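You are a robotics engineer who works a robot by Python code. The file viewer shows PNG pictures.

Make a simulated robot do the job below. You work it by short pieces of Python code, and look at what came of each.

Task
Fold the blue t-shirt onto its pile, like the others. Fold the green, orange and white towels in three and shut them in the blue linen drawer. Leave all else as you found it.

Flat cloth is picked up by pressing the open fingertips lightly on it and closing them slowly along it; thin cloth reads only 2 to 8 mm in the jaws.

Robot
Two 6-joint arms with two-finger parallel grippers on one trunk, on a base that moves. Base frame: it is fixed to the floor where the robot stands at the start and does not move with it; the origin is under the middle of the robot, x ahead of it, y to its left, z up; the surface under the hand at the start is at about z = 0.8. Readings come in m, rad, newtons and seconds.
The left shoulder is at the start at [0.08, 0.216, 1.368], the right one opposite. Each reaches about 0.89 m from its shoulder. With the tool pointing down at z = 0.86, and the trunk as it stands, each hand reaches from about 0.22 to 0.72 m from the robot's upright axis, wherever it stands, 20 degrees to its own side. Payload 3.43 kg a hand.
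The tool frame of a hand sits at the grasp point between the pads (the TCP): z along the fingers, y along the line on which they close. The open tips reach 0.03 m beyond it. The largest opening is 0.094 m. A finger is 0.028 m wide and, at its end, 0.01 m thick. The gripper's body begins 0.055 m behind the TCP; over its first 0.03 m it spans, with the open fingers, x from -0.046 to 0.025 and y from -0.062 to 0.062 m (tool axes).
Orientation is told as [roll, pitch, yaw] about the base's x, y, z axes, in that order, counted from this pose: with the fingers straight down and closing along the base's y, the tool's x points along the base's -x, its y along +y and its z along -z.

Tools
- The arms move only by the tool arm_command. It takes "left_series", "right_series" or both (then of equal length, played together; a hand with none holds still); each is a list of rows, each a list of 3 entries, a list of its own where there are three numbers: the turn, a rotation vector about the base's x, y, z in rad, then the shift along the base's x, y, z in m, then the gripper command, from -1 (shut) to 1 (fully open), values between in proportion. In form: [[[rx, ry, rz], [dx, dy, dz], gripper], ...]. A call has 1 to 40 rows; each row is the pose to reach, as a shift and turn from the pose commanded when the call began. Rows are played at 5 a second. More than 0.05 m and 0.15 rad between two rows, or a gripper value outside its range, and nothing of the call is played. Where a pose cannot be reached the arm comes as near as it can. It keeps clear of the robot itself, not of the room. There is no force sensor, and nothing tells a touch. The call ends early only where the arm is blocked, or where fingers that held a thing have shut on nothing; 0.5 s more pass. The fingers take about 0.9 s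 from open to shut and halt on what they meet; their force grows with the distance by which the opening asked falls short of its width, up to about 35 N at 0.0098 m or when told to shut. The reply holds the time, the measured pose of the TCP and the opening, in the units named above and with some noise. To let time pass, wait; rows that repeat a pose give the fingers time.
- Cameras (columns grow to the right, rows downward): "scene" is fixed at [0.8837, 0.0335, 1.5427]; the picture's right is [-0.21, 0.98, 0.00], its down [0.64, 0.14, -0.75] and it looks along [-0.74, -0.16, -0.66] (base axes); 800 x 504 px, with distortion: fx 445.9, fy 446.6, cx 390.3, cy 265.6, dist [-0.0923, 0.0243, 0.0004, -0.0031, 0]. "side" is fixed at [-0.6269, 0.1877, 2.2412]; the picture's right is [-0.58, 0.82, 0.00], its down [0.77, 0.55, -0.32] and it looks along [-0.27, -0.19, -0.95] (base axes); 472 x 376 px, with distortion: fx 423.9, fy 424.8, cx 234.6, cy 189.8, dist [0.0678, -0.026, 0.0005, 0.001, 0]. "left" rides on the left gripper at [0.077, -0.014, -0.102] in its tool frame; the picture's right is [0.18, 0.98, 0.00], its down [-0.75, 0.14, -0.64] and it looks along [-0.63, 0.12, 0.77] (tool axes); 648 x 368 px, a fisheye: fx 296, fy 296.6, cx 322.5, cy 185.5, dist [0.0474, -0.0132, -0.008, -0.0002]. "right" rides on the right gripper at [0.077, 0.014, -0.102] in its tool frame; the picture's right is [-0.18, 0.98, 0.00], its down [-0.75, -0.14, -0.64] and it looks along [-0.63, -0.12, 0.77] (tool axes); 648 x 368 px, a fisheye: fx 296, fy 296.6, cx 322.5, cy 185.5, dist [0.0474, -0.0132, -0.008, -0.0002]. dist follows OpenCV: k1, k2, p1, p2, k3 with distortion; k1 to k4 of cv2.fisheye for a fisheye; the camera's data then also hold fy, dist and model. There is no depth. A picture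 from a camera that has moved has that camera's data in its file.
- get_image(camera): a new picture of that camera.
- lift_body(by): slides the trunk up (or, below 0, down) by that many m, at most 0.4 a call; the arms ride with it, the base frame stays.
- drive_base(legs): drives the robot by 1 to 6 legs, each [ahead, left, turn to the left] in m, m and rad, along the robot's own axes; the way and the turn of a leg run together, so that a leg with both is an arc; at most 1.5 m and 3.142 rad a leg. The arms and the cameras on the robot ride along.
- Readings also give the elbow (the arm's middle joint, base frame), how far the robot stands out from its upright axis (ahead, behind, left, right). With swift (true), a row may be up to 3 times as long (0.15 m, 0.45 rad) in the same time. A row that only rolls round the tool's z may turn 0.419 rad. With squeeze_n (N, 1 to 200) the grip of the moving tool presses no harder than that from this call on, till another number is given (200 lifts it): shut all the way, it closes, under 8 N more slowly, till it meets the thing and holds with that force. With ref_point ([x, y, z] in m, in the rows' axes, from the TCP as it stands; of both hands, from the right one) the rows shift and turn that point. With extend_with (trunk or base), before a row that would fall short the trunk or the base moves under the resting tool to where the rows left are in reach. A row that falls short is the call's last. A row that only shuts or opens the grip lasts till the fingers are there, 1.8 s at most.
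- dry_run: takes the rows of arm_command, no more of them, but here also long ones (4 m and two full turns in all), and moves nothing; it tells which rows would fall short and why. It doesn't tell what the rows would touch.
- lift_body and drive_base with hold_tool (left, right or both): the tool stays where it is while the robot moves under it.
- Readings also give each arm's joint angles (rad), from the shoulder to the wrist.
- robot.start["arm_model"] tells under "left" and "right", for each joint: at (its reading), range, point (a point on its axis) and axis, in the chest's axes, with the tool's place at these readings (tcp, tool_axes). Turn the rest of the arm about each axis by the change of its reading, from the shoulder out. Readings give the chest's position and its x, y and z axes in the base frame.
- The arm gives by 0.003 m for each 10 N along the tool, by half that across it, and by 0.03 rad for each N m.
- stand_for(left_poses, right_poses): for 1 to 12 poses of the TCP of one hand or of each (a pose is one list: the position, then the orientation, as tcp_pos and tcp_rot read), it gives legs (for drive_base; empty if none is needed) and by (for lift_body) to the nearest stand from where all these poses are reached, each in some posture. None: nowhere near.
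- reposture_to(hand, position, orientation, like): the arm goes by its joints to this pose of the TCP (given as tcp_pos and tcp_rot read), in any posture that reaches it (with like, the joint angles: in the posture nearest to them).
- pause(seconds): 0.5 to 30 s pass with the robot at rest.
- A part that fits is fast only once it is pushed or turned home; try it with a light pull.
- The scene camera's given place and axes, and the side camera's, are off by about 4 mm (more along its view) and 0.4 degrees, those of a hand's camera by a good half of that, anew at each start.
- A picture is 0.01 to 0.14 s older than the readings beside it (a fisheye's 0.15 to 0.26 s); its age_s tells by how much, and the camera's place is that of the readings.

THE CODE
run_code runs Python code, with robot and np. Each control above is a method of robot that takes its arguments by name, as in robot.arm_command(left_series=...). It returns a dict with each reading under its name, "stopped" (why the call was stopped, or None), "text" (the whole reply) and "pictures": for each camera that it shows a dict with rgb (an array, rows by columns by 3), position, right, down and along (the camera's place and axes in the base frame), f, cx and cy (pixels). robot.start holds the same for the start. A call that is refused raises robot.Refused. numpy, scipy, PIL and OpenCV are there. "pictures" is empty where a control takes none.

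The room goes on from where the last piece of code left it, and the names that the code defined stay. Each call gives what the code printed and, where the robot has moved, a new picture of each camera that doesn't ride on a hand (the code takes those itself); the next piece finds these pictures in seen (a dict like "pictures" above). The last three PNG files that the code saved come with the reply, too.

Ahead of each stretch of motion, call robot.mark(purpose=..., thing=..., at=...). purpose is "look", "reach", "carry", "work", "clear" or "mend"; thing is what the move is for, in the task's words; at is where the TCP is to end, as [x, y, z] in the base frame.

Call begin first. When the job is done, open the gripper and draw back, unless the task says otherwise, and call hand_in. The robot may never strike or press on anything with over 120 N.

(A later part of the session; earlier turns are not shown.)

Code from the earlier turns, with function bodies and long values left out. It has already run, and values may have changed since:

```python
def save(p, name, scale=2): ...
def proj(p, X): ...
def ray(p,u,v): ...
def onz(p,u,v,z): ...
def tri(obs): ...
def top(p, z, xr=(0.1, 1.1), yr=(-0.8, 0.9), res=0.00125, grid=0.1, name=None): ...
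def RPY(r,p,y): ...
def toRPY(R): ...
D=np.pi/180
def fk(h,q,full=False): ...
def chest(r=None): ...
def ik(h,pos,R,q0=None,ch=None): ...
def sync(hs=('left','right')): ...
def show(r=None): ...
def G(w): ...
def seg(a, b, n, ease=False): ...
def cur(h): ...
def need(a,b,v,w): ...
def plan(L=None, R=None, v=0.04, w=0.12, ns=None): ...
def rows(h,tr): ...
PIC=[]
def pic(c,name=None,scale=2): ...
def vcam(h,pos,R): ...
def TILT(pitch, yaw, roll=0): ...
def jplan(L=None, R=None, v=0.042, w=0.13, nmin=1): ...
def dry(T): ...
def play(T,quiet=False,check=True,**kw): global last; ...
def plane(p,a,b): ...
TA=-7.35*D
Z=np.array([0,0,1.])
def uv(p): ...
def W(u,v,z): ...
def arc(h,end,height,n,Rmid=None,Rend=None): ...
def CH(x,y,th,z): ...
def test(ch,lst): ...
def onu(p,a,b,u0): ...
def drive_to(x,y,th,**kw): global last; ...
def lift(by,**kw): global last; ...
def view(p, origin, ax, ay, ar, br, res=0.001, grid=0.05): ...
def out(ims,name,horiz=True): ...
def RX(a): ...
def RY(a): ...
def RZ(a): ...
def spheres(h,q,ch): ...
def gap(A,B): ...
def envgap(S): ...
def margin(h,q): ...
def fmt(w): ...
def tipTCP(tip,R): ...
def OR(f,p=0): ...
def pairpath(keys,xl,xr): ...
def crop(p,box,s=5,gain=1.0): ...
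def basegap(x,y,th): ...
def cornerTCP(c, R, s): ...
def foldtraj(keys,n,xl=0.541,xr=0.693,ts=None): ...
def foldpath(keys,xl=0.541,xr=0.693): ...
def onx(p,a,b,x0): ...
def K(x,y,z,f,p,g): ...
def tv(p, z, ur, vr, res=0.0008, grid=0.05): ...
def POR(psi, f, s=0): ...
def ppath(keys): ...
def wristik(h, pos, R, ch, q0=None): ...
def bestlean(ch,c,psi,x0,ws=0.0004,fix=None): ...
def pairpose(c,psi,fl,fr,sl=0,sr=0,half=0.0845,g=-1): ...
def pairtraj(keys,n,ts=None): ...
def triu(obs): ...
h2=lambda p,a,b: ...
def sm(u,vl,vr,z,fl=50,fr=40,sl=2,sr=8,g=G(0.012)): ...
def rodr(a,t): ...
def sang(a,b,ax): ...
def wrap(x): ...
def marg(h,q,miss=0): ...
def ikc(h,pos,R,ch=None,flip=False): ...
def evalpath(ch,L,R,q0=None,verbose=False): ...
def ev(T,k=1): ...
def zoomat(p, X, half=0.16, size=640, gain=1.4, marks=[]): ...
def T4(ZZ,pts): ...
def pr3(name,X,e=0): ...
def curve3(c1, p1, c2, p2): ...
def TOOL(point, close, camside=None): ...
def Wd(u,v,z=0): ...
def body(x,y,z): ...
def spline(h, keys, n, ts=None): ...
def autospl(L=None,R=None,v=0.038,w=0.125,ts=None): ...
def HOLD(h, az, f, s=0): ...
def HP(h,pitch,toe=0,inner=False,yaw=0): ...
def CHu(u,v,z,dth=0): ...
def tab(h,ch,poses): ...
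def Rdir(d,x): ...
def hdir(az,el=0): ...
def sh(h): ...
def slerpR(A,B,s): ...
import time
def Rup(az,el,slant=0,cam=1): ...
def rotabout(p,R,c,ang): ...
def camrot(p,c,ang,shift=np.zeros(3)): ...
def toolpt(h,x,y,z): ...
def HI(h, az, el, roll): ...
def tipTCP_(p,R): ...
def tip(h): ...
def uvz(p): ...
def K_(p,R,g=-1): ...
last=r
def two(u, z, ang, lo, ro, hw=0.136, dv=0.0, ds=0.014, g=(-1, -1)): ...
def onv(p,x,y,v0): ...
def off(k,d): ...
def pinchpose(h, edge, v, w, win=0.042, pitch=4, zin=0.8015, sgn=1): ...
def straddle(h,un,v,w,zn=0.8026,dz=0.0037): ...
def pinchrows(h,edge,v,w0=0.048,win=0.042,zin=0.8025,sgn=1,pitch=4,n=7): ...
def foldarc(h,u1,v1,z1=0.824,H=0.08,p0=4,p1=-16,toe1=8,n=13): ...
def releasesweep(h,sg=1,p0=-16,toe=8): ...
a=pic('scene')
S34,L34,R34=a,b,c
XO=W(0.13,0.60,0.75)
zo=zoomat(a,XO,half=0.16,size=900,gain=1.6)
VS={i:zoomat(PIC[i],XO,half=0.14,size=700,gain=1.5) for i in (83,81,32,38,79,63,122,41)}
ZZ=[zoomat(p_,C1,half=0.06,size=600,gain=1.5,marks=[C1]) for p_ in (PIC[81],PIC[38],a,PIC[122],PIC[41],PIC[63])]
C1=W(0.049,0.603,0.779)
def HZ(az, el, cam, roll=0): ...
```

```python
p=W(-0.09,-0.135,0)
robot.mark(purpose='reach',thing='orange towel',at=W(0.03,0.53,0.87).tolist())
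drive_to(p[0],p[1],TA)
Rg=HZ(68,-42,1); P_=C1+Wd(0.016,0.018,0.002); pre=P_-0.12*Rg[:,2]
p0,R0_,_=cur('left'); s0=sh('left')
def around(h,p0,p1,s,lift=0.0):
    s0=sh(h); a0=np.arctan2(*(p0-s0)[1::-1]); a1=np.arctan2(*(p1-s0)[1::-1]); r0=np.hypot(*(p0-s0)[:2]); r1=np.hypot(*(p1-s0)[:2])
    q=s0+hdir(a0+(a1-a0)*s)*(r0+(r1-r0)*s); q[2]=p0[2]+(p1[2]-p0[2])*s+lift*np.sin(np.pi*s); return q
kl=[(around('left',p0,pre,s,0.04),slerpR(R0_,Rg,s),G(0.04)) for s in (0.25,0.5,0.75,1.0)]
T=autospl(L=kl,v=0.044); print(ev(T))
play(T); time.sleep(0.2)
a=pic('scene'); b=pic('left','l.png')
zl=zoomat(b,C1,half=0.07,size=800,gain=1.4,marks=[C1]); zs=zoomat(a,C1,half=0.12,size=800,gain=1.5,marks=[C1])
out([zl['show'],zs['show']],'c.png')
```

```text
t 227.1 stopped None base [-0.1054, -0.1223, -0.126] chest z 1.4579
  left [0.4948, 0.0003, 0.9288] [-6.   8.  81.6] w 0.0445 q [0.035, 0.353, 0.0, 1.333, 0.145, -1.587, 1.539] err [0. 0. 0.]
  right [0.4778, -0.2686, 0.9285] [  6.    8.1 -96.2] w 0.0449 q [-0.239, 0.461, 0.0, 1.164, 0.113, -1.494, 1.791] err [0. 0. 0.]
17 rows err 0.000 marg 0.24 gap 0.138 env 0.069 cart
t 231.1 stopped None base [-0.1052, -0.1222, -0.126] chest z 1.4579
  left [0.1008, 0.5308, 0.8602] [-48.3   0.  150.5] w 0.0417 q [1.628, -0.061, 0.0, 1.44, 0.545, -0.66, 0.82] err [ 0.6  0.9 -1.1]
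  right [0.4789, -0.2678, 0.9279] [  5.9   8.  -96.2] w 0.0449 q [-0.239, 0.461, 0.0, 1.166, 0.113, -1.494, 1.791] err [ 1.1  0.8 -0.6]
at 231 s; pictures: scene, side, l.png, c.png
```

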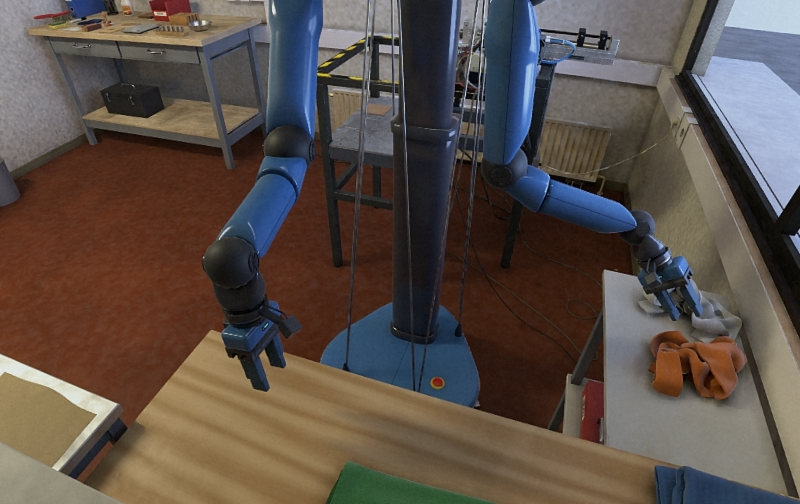

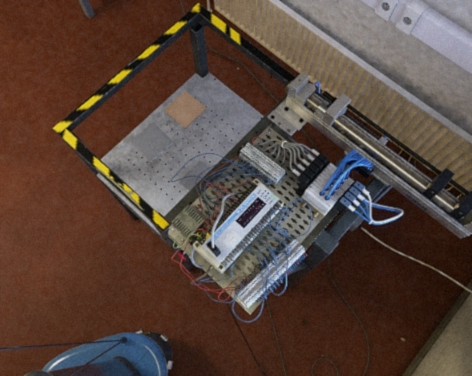

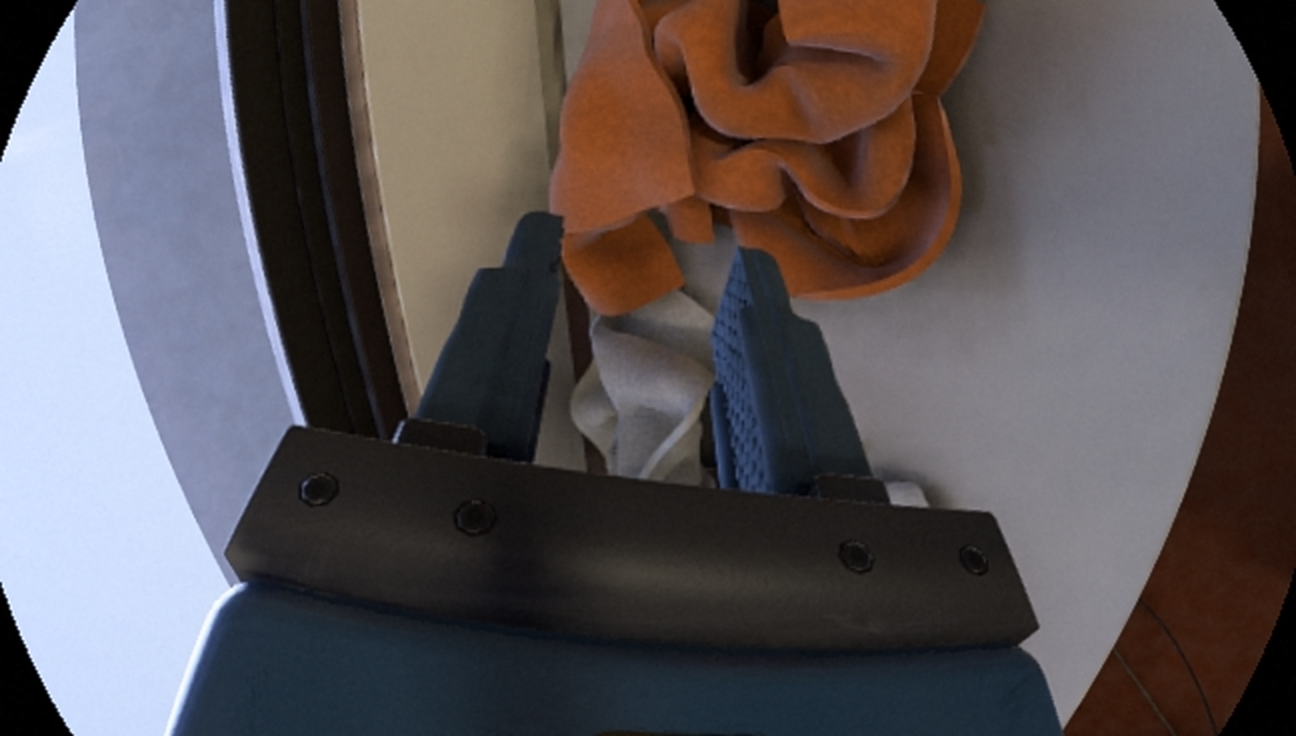

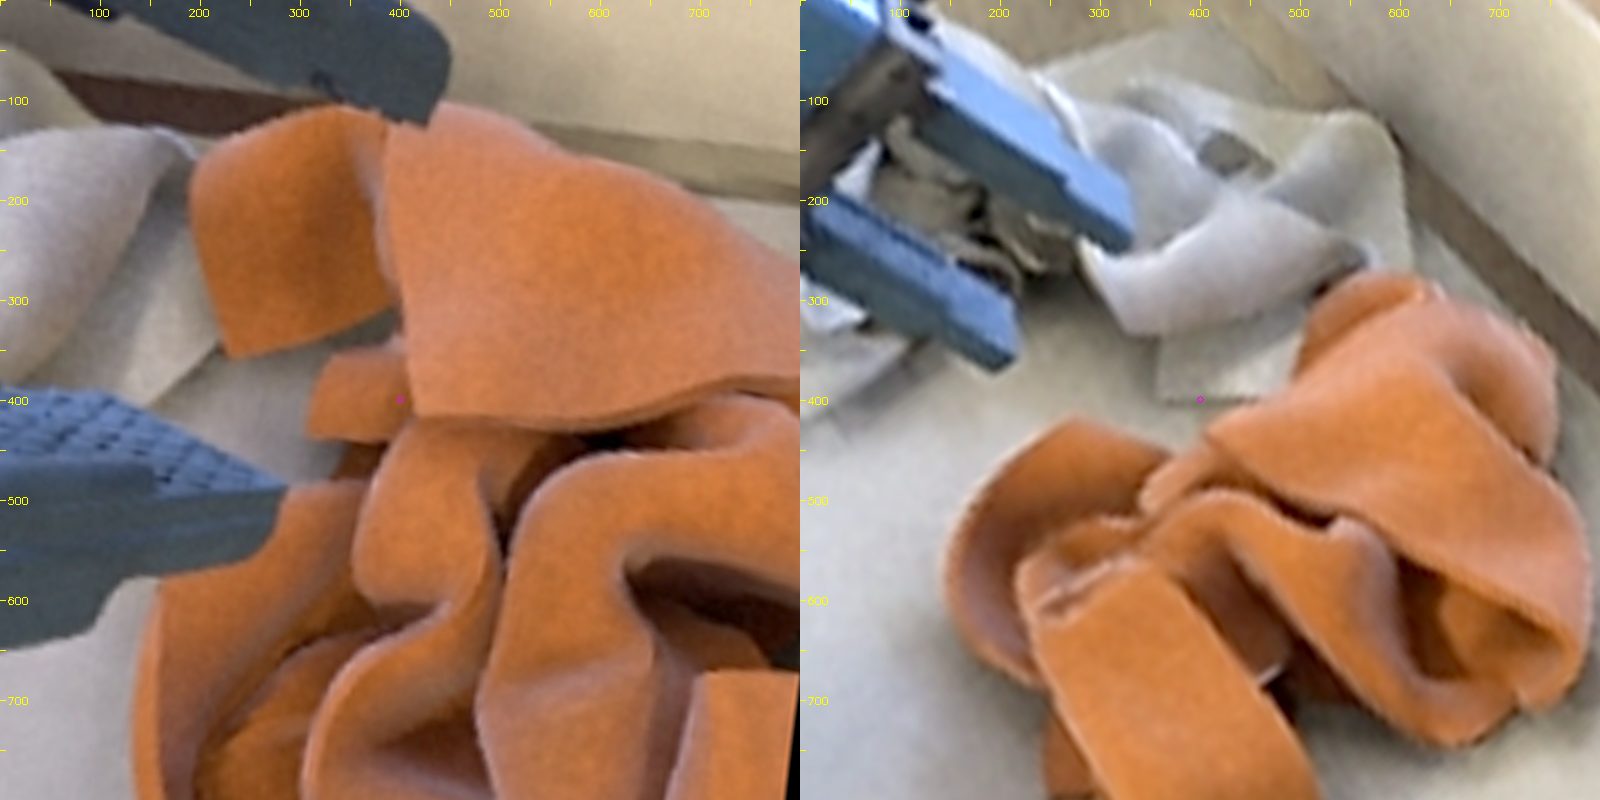

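```python
L35=b
print('C1',triu([(zl,413,418),(ZZ[0],305,291),(ZZ[1],303,279),(ZZ[3],286,283)]),triu([(zl,413,418),(ZZ[0],305,291)]),triu([(zl,413,418),(zs,408,433)]))
print('C4',triu([(zl,228,358),(ZZ[3],135,305)]))
print('C3',triu([(zl,705,672),(ZZ[0],350,442),(ZZ[4],305,463)]))
print('blob front',triu([(zl,362,585),(ZZ[0],222,420)]),triu([(zl,362,585),(zs,342,505)]))
print('blob top',triu([(zl,415,425),(ZZ[0],305,313)]))
print('fold2 top',triu([(zl,560,462),(ZZ[0],390,348)]))
print('edge pts',triu([(zl,590,430),(ZZ[0],440,340)]),triu([(zl,397,250),(ZZ[0],385,240)]))
z2=zoomat(b,C1,half=0.035,size=800,gain=1.6); z3=zoomat(PIC[81],C1,half=0.035,size=800,gain=1.3)
out([z2['show'],z3['show']],'c.png')
```

```text
C1 (array([0.0495, 0.6021, 0.7799]), array([-11.4, -18. ,  -6.3,  -3.3,  -5.9,  10.5,  14.7,   6.1])) (array([0.0527, 0.5992, 0.7803]), array([ 3.2, -5.5, -4.2,  3.7])) (array([0.0512, 0.6058, 0.7688]), array([ 1.5, 11.3,  3.2, -6.1]))
C4 (array([-4.000e-04,  6.448e-01,  7.404e-01]), array([-9.9,  1.3, 10.3, -0.3]))
C3 (array([0.1024, 0.5549, 0.7846]), array([ 3.8, -9.2,  0.6,  8.2, -5.9, -2. ]))
blob front (array([0.0476, 0.5799, 0.7574]), array([ 4.6, -7.4, -6.2,  4.5])) (array([0.045 , 0.5863, 0.743 ]), array([-0.1,  9.1,  3.4, -4.3]))
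blob top (array([0.0522, 0.6008, 0.7756]), array([ 0.3, -0.5, -0.4,  0.3]))
fold2 top (array([0.0783, 0.5946, 0.7787]), array([ 1.5, -2.7, -2.1,  1.9]))
edge pts (array([0.0827, 0.6037, 0.7782]), array([ 2.3, -4. , -3.1,  2.9])) (array([0.0396, 0.6442, 0.7756]), array([-4.9, 10.1,  6.8, -7.5]))
at 231 s; pictures: c.png
```

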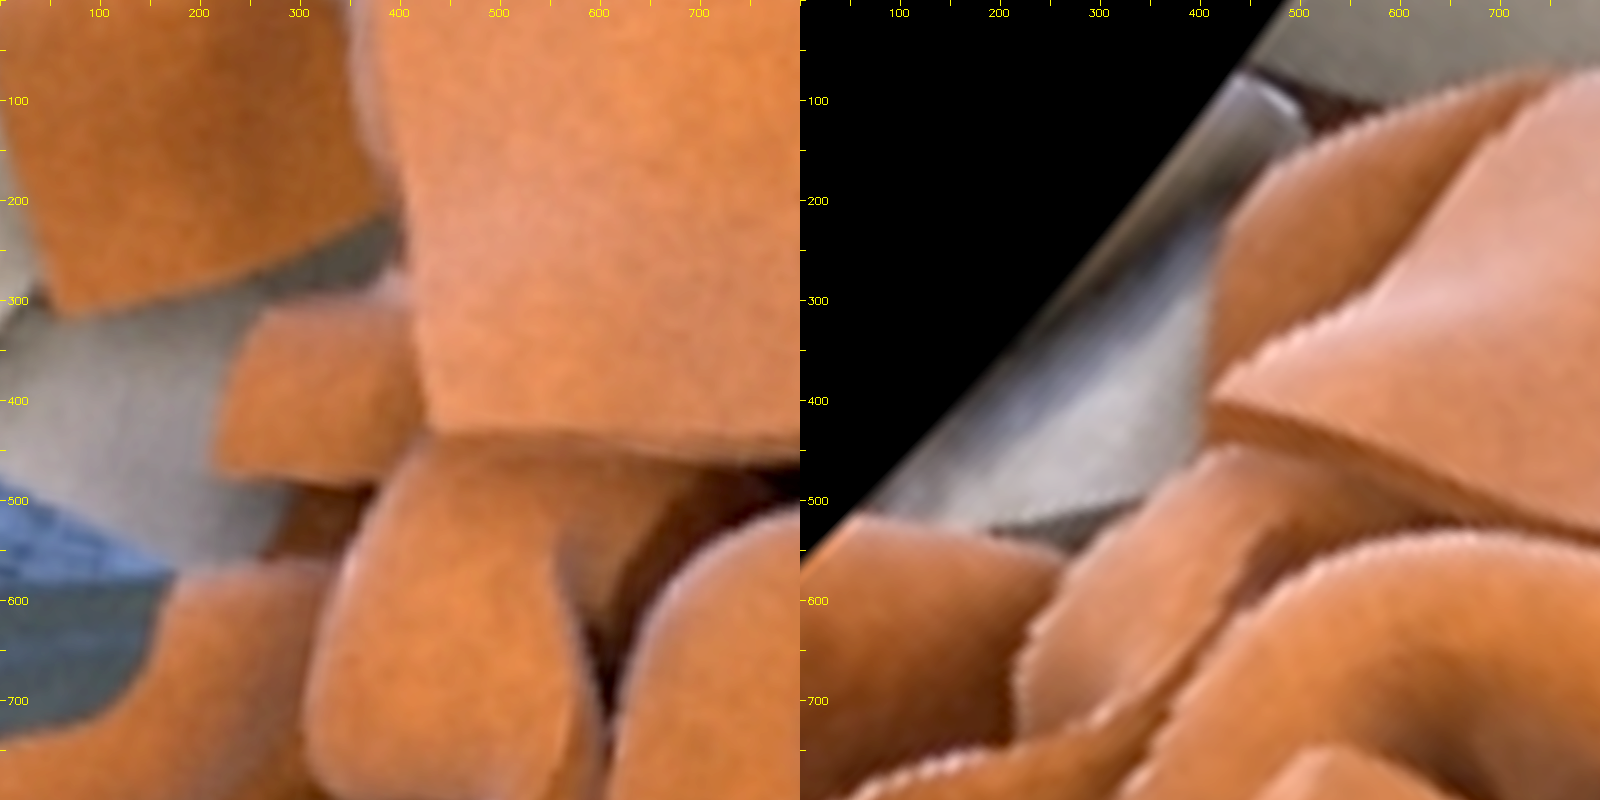

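```python
C1=W(0.0522,0.6000,0.779)
Rg=HZ(50,-40,1); f=Rg[:,2]; dirh=hdir(TA+50*D); lft=hdir(TA+140*D)
P_=C1+0.030*dirh+0.010*lft
gp=P_-0.03*f
tab('left',chest(),[('g',gp,Rg)])
T=autospl(L=[(gp-0.045*f-0.004*Z,Rg,G(0.05)),(gp,Rg,G(0.05))],v=0.02); print(ev(T))
robot.mark(purpose='reach',thing='corner of the orange towel',at=gp.tolist())
play(T); time.sleep(0.2)
a=pic('scene'); b=pic('left','l.png')
zl=zoomat(b,C1,half=0.05,size=800,gain=1.4,marks=[C1]); zs=zoomat(a,C1,half=0.10,size=800,gain=1.5,marks=[C1])
out([zl['show'],zs['show']],'c.png')
```

```text
g        [ 1.68  0.39  0.    0.6   1.16 -0.65 -0.08] miss 0.000 marg 0.19 env 0.003 cart | flip [-1.98  0.65  3.06] -0.06
6 rows err 0.000 marg 0.13 gap 0.318 env 0.003 cart
t 232.9 stopped None base [-0.1052, -0.1222, -0.126] chest z 1.4579
  left [0.1273, 0.6015, 0.7977] [-4.990e+01  1.000e-01  1.328e+02] w 0.0488 q [1.677, 0.393, 0.0, 0.586, 1.162, -0.641, -0.087] err [ 0.4  1.  -0.6]
  right [0.4786, -0.2678, 0.9281] [  5.9   8.  -96.2] w 0.0449 q [-0.239, 0.461, 0.0, 1.166, 0.113, -1.494, 1.791] err [ 0.8  0.8 -0.4]
at 233 s; pictures: scene, side, l.png, c.png
```

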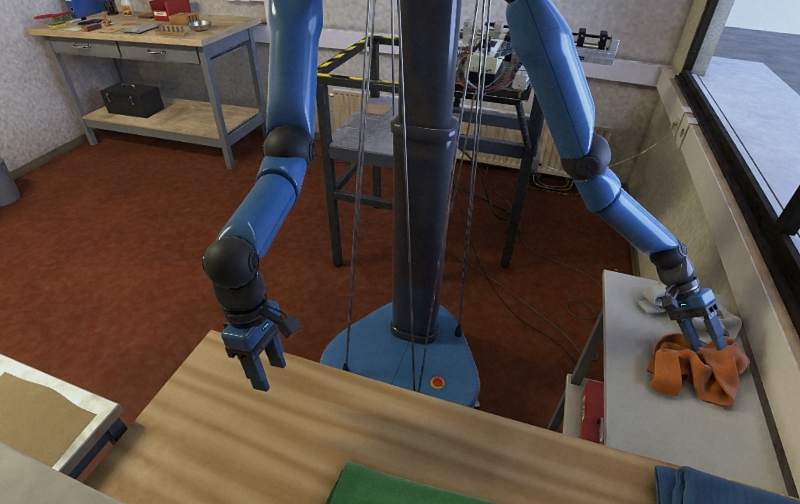

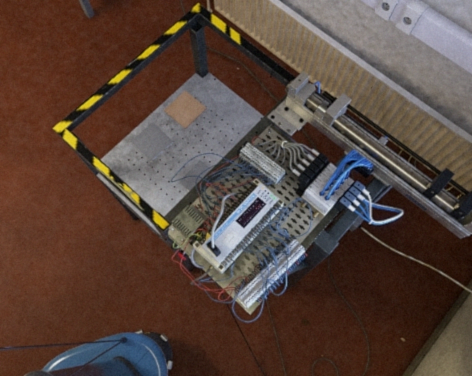

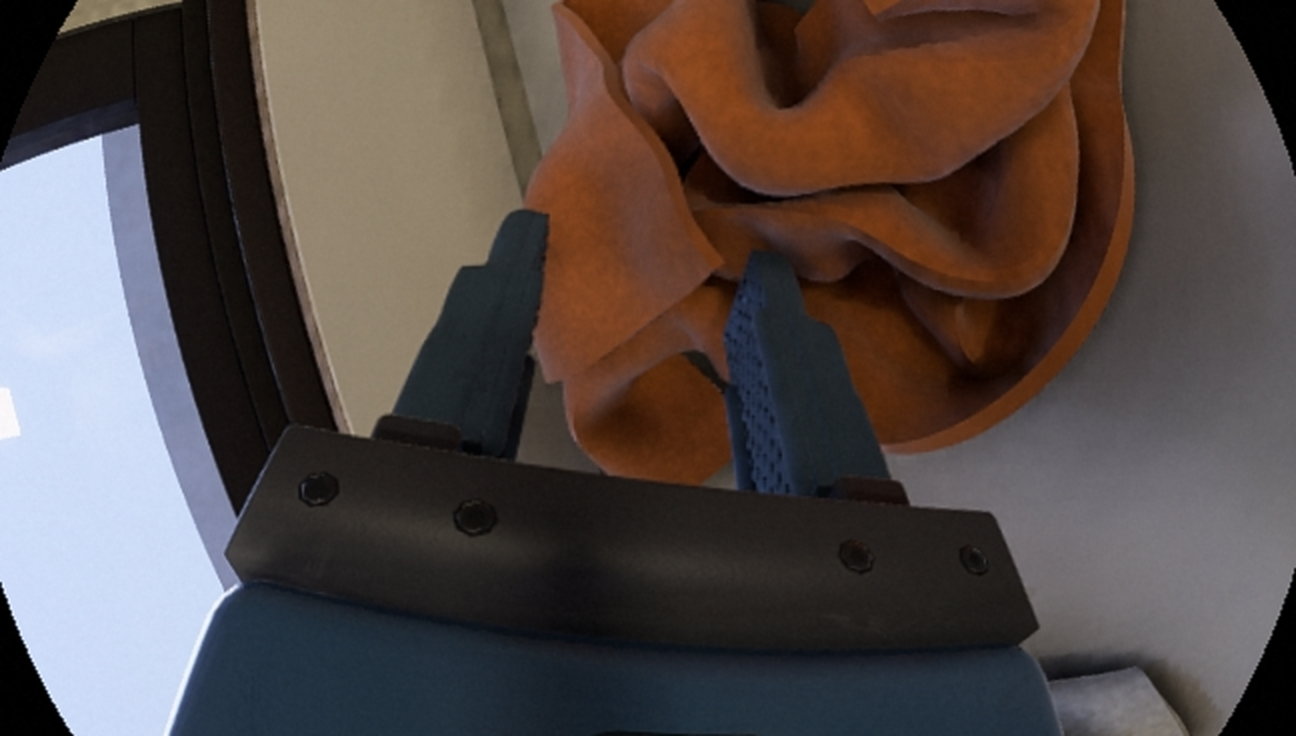

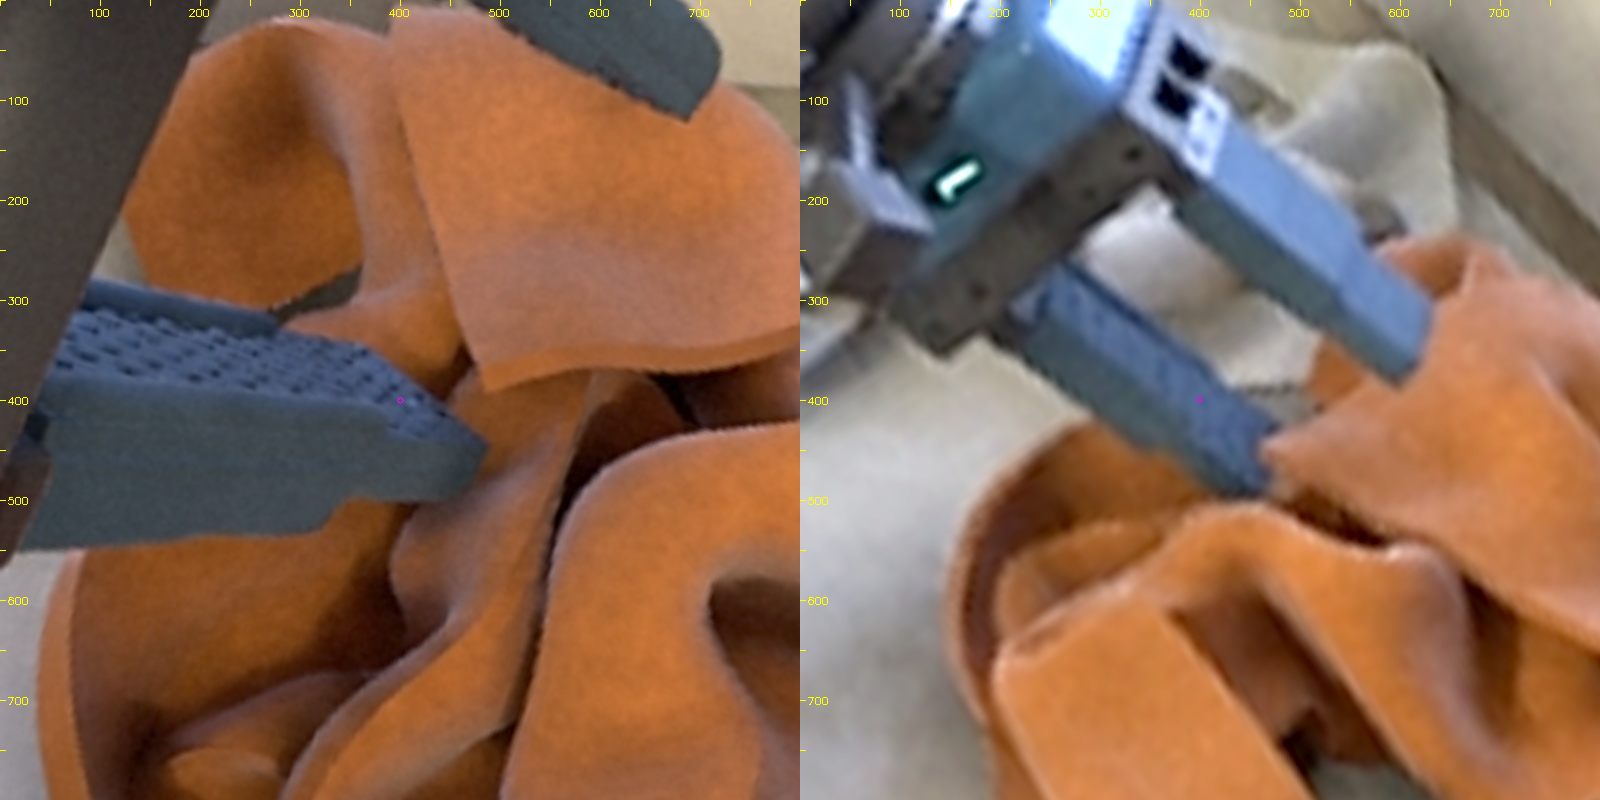

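```python
X,res=tri([(zl,487,390),(zs,462-10,446-36)]); print(uvz(X),res)
def intool(h,X):
    return np.round(cur(h)[1].T@(X-np.array(last[h+'_tcp_pos'])),4)
print(intool('left',X),cur('left')[1][:,1])
for z in (0.772,0.776,0.78):
    print(z,[intool('left',onz(zl,*px,z)).tolist() for px in [(487,390),(445,280),(600,345)]])
print([uvz(toolpt('left',x,y,0.03)).tolist() for x in (-0.014,0.014) for y in (-0.0244,0.0244)])
```

```text
[0.062 0.608 0.777] [array([ -2.4, -17.4]), array([-4.6,  8. ])]
[0.013  0.0128 0.0169] [-0.47277422 -0.43550023 -0.76604444]
0.772 [[0.0122, 0.0156, 0.0214], [-0.008, 0.0082, 0.0302], [0.0167, 0.004, 0.0352]]
0.776 [[0.0148, 0.0144, 0.0166], [-0.0047, 0.0073, 0.0251], [0.0191, 0.0032, 0.0299]]
0.78 [[0.0173, 0.0132, 0.0118], [-0.0014, 0.0064, 0.02], [0.0214, 0.0025, 0.0246]]
[[0.063, 0.652, 0.797], [0.043, 0.627, 0.76], [0.085, 0.634, 0.797], [0.065, 0.609, 0.76]]
at 233 s; pictures: none, as the robot has not moved
```

```python
dlt=0.010*dirh+0.003*Z-0.002*lft
T={'left':[(gp+dlt*s_,Rg,g_) for s_,g_ in [(0.3,G(0.04)),(0.7,G(0.028)),(1,G(0.016)),(1,G(0.006)),(1,-1),(1,-1)]]}
robot.mark(purpose='reach',thing='corner of the orange towel',at=(gp+dlt).tolist())
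play(T); time.sleep(0.2)
a=pic('scene'); b=pic('left','l.png')
zl=zoomat(b,tip('left'),half=0.05,size=800,gain=1.5); zs=zoomat(a,tip('left'),half=0.10,size=800,gain=1.5)
out([zl['show'],zs['show']],'c.png')
```

```text
t 235.1 stopped None base [-0.1052, -0.1222, -0.126] chest z 1.4579
  left [0.1365, 0.6074, 0.8005] [-4.980e+01  1.000e-01  1.328e+02] w 0.0023 q [1.656, 0.414, 0.0, 0.567, 1.161, -0.625, -0.073] err [ 0.9  1.6 -0.8]
  right [0.4788, -0.2676, 0.928] [  5.9   8.  -96.2] w 0.0449 q [-0.239, 0.461, 0.0, 1.166, 0.113, -1.494, 1.791] err [ 1.   1.  -0.5]
at 235 s; pictures: scene, side, l.png, c.png
```

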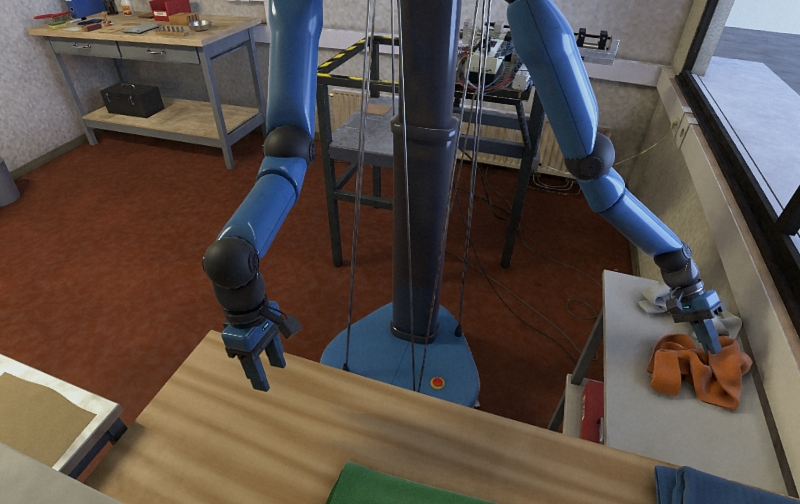

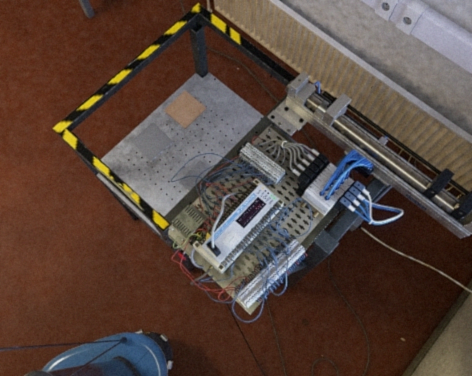

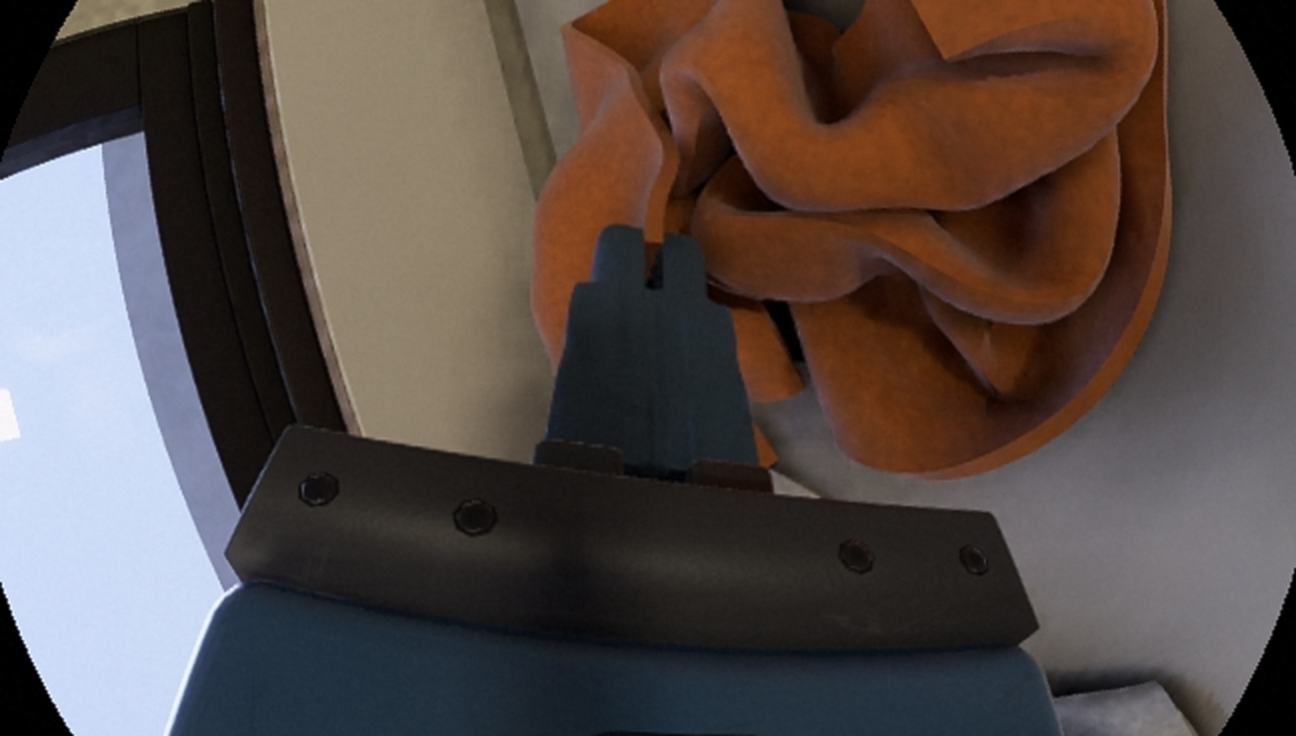

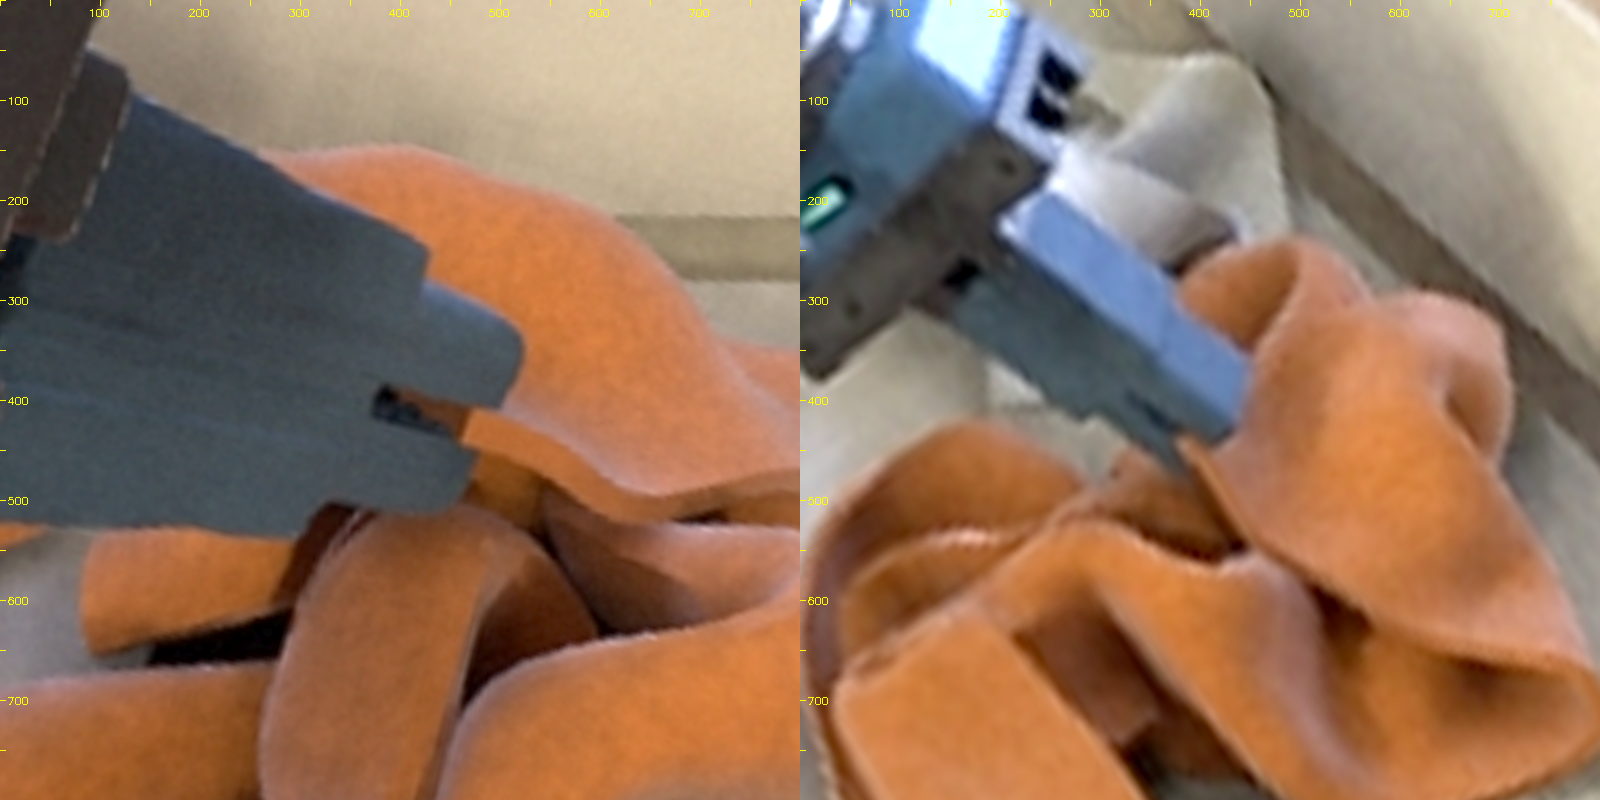

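```python
p1=cur('left')[0]; mv=Wd(-0.034,-0.008,0.012)
T={'left':[(p1+mv*s_,Rg,-1) for s_ in (0.3,0.7,1.0)]+[(p1+mv,Rg,G(0.025)),(p1+mv,Rg,G(0.045)),(p1+mv,Rg,G(0.045))]}
print(ev(T))
robot.mark(purpose='mend',thing='corner of the orange towel: deeper grip',at=(p1+mv).tolist())
play(T); time.sleep(0.2)
a=pic('scene'); b=pic('left','l.png')
zl=zoomat(b,tip('left'),half=0.05,size=800,gain=1.5); zs=zoomat(a,tip('left'),half=0.10,size=800,gain=1.5,marks=[toolpt('left',0.014,0.0225,0.03),toolpt('left',0.014,-0.0225,0.03)])
out([zl['show'],zs['show']],'c.png')
```

```text
6 rows err 0.000 marg 0.13 gap 0.318 env 0.009 cart
t 237.0 stopped None base [-0.1052, -0.1222, -0.126] chest z 1.4579
  left [0.1014, 0.6029, 0.8128] [-49.7   0.2 132.8] w 0.0456 q [1.738, 0.342, 0.0, 0.735, 1.049, -0.733, 0.016] err [ 0.5  0.7 -0.5]
  right [0.4788, -0.2676, 0.928] [  5.9   8.  -96.2] w 0.0449 q [-0.239, 0.461, 0.0, 1.166, 0.113, -1.494, 1.791] err [ 1.   1.  -0.5]
at 237 s; pictures: scene, side, l.png, c.png
```

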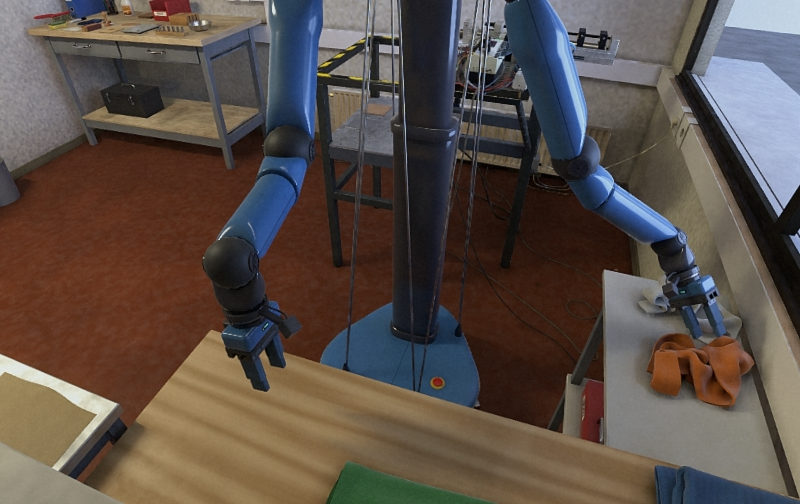

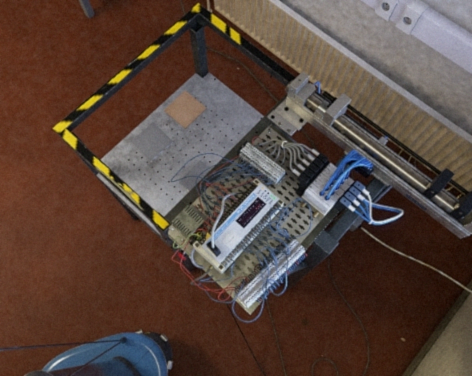

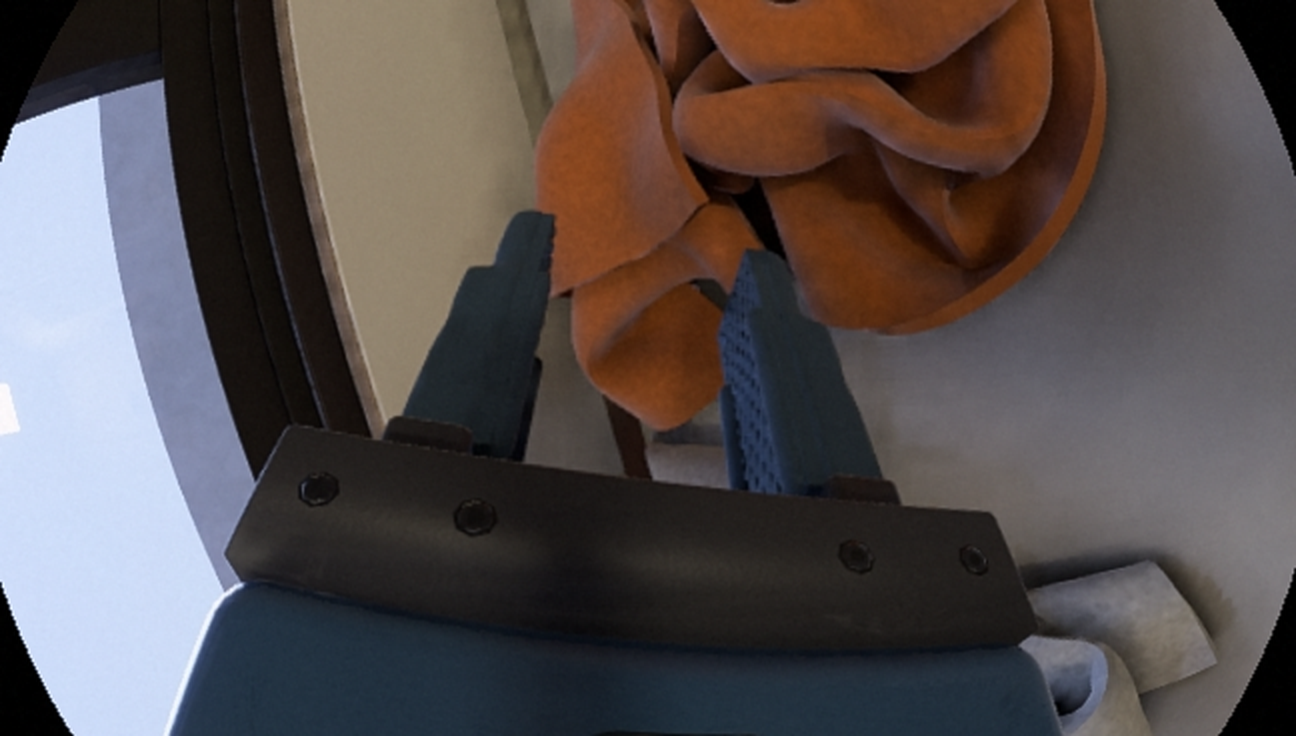

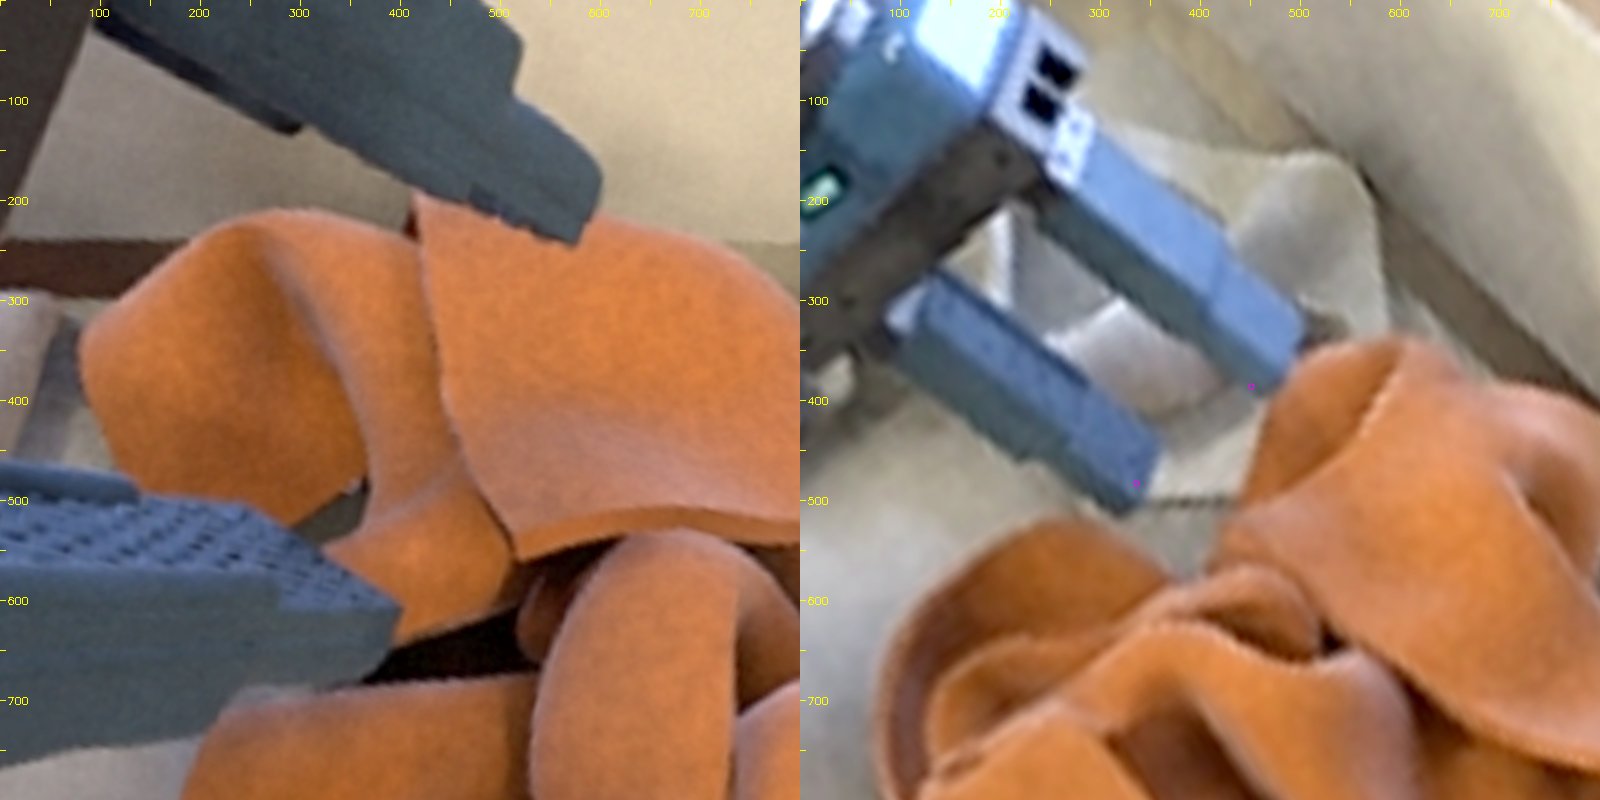

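```python
L36,S36=b,a
X,res=tri([(zl,518,558),(zs,430-8,525-10)]); print(uvz(X),res,intool('left',X))
X2,res=tri([(zl,440,380),(zs,555-8,460-10)]); print(uvz(X2),res)
X3,res=tri([(zl,420,200),(zs,600-8,345-10)]); print(uvz(X3),res)
zl2=zoomat(b,X,half=0.10,size=900,gain=1.6,marks=[X]); zs2=zoomat(a,W(0.10,0.60,0.76),half=0.13,size=900,gain=1.5,marks=[X])
out([zl2['show'],zs2['show']],'c.png')
```

```text
[0.054 0.625 0.769] [array([-0.4, -2. ]), array([-0.6,  0.9])] [0.0144 0.0141 0.0513]
[0.044 0.668 0.766] [array([-0.6, -1.8]), array([-0.4,  1.1])]
[0.04  0.683 0.793] [array([ -4.6, -10.4]), array([-1.4,  6.9])]
at 237 s; pictures: c.png
```

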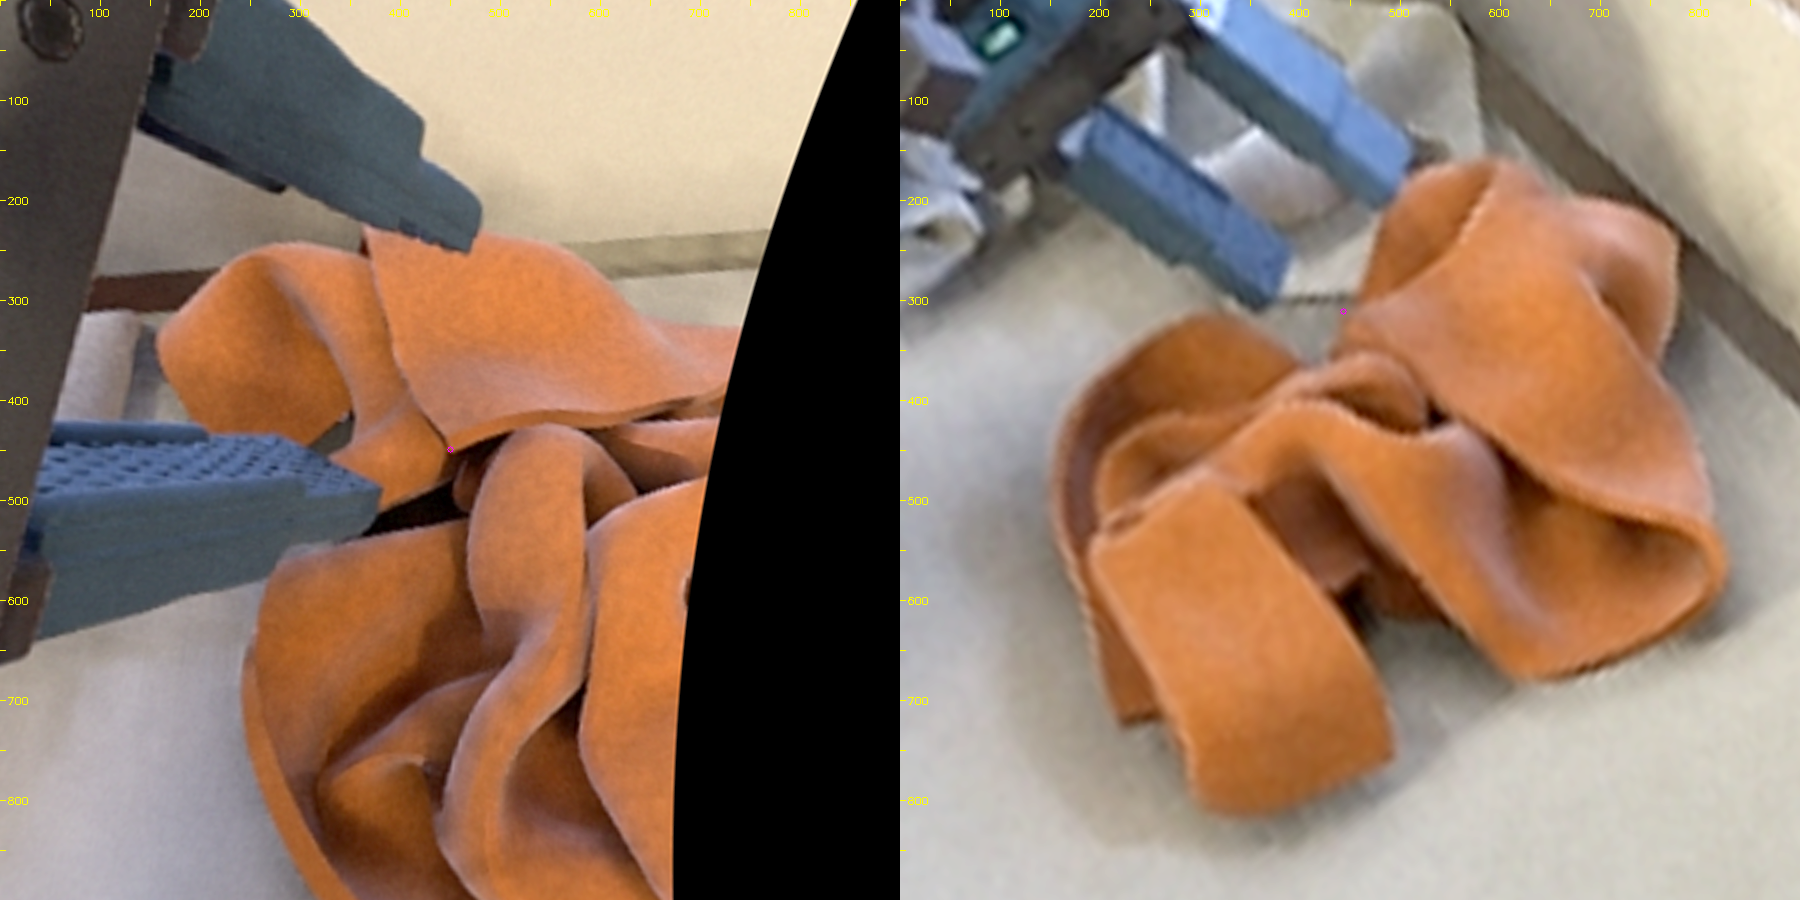

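```python
C2=W(0.1202,0.5119,0.7238)
Y=[zoomat(p_,C2,half=0.06,size=600,gain=1.4,marks=[C2]) for p_ in (PIC[83],PIC[81],L35,PIC[122],S34,S36)]
out([y['show'] for y in Y[:3]],'c.png'); out([y['show'] for y in Y[3:]],'d.png')
```

```text
at 237 s; pictures: c.png, d.png
```

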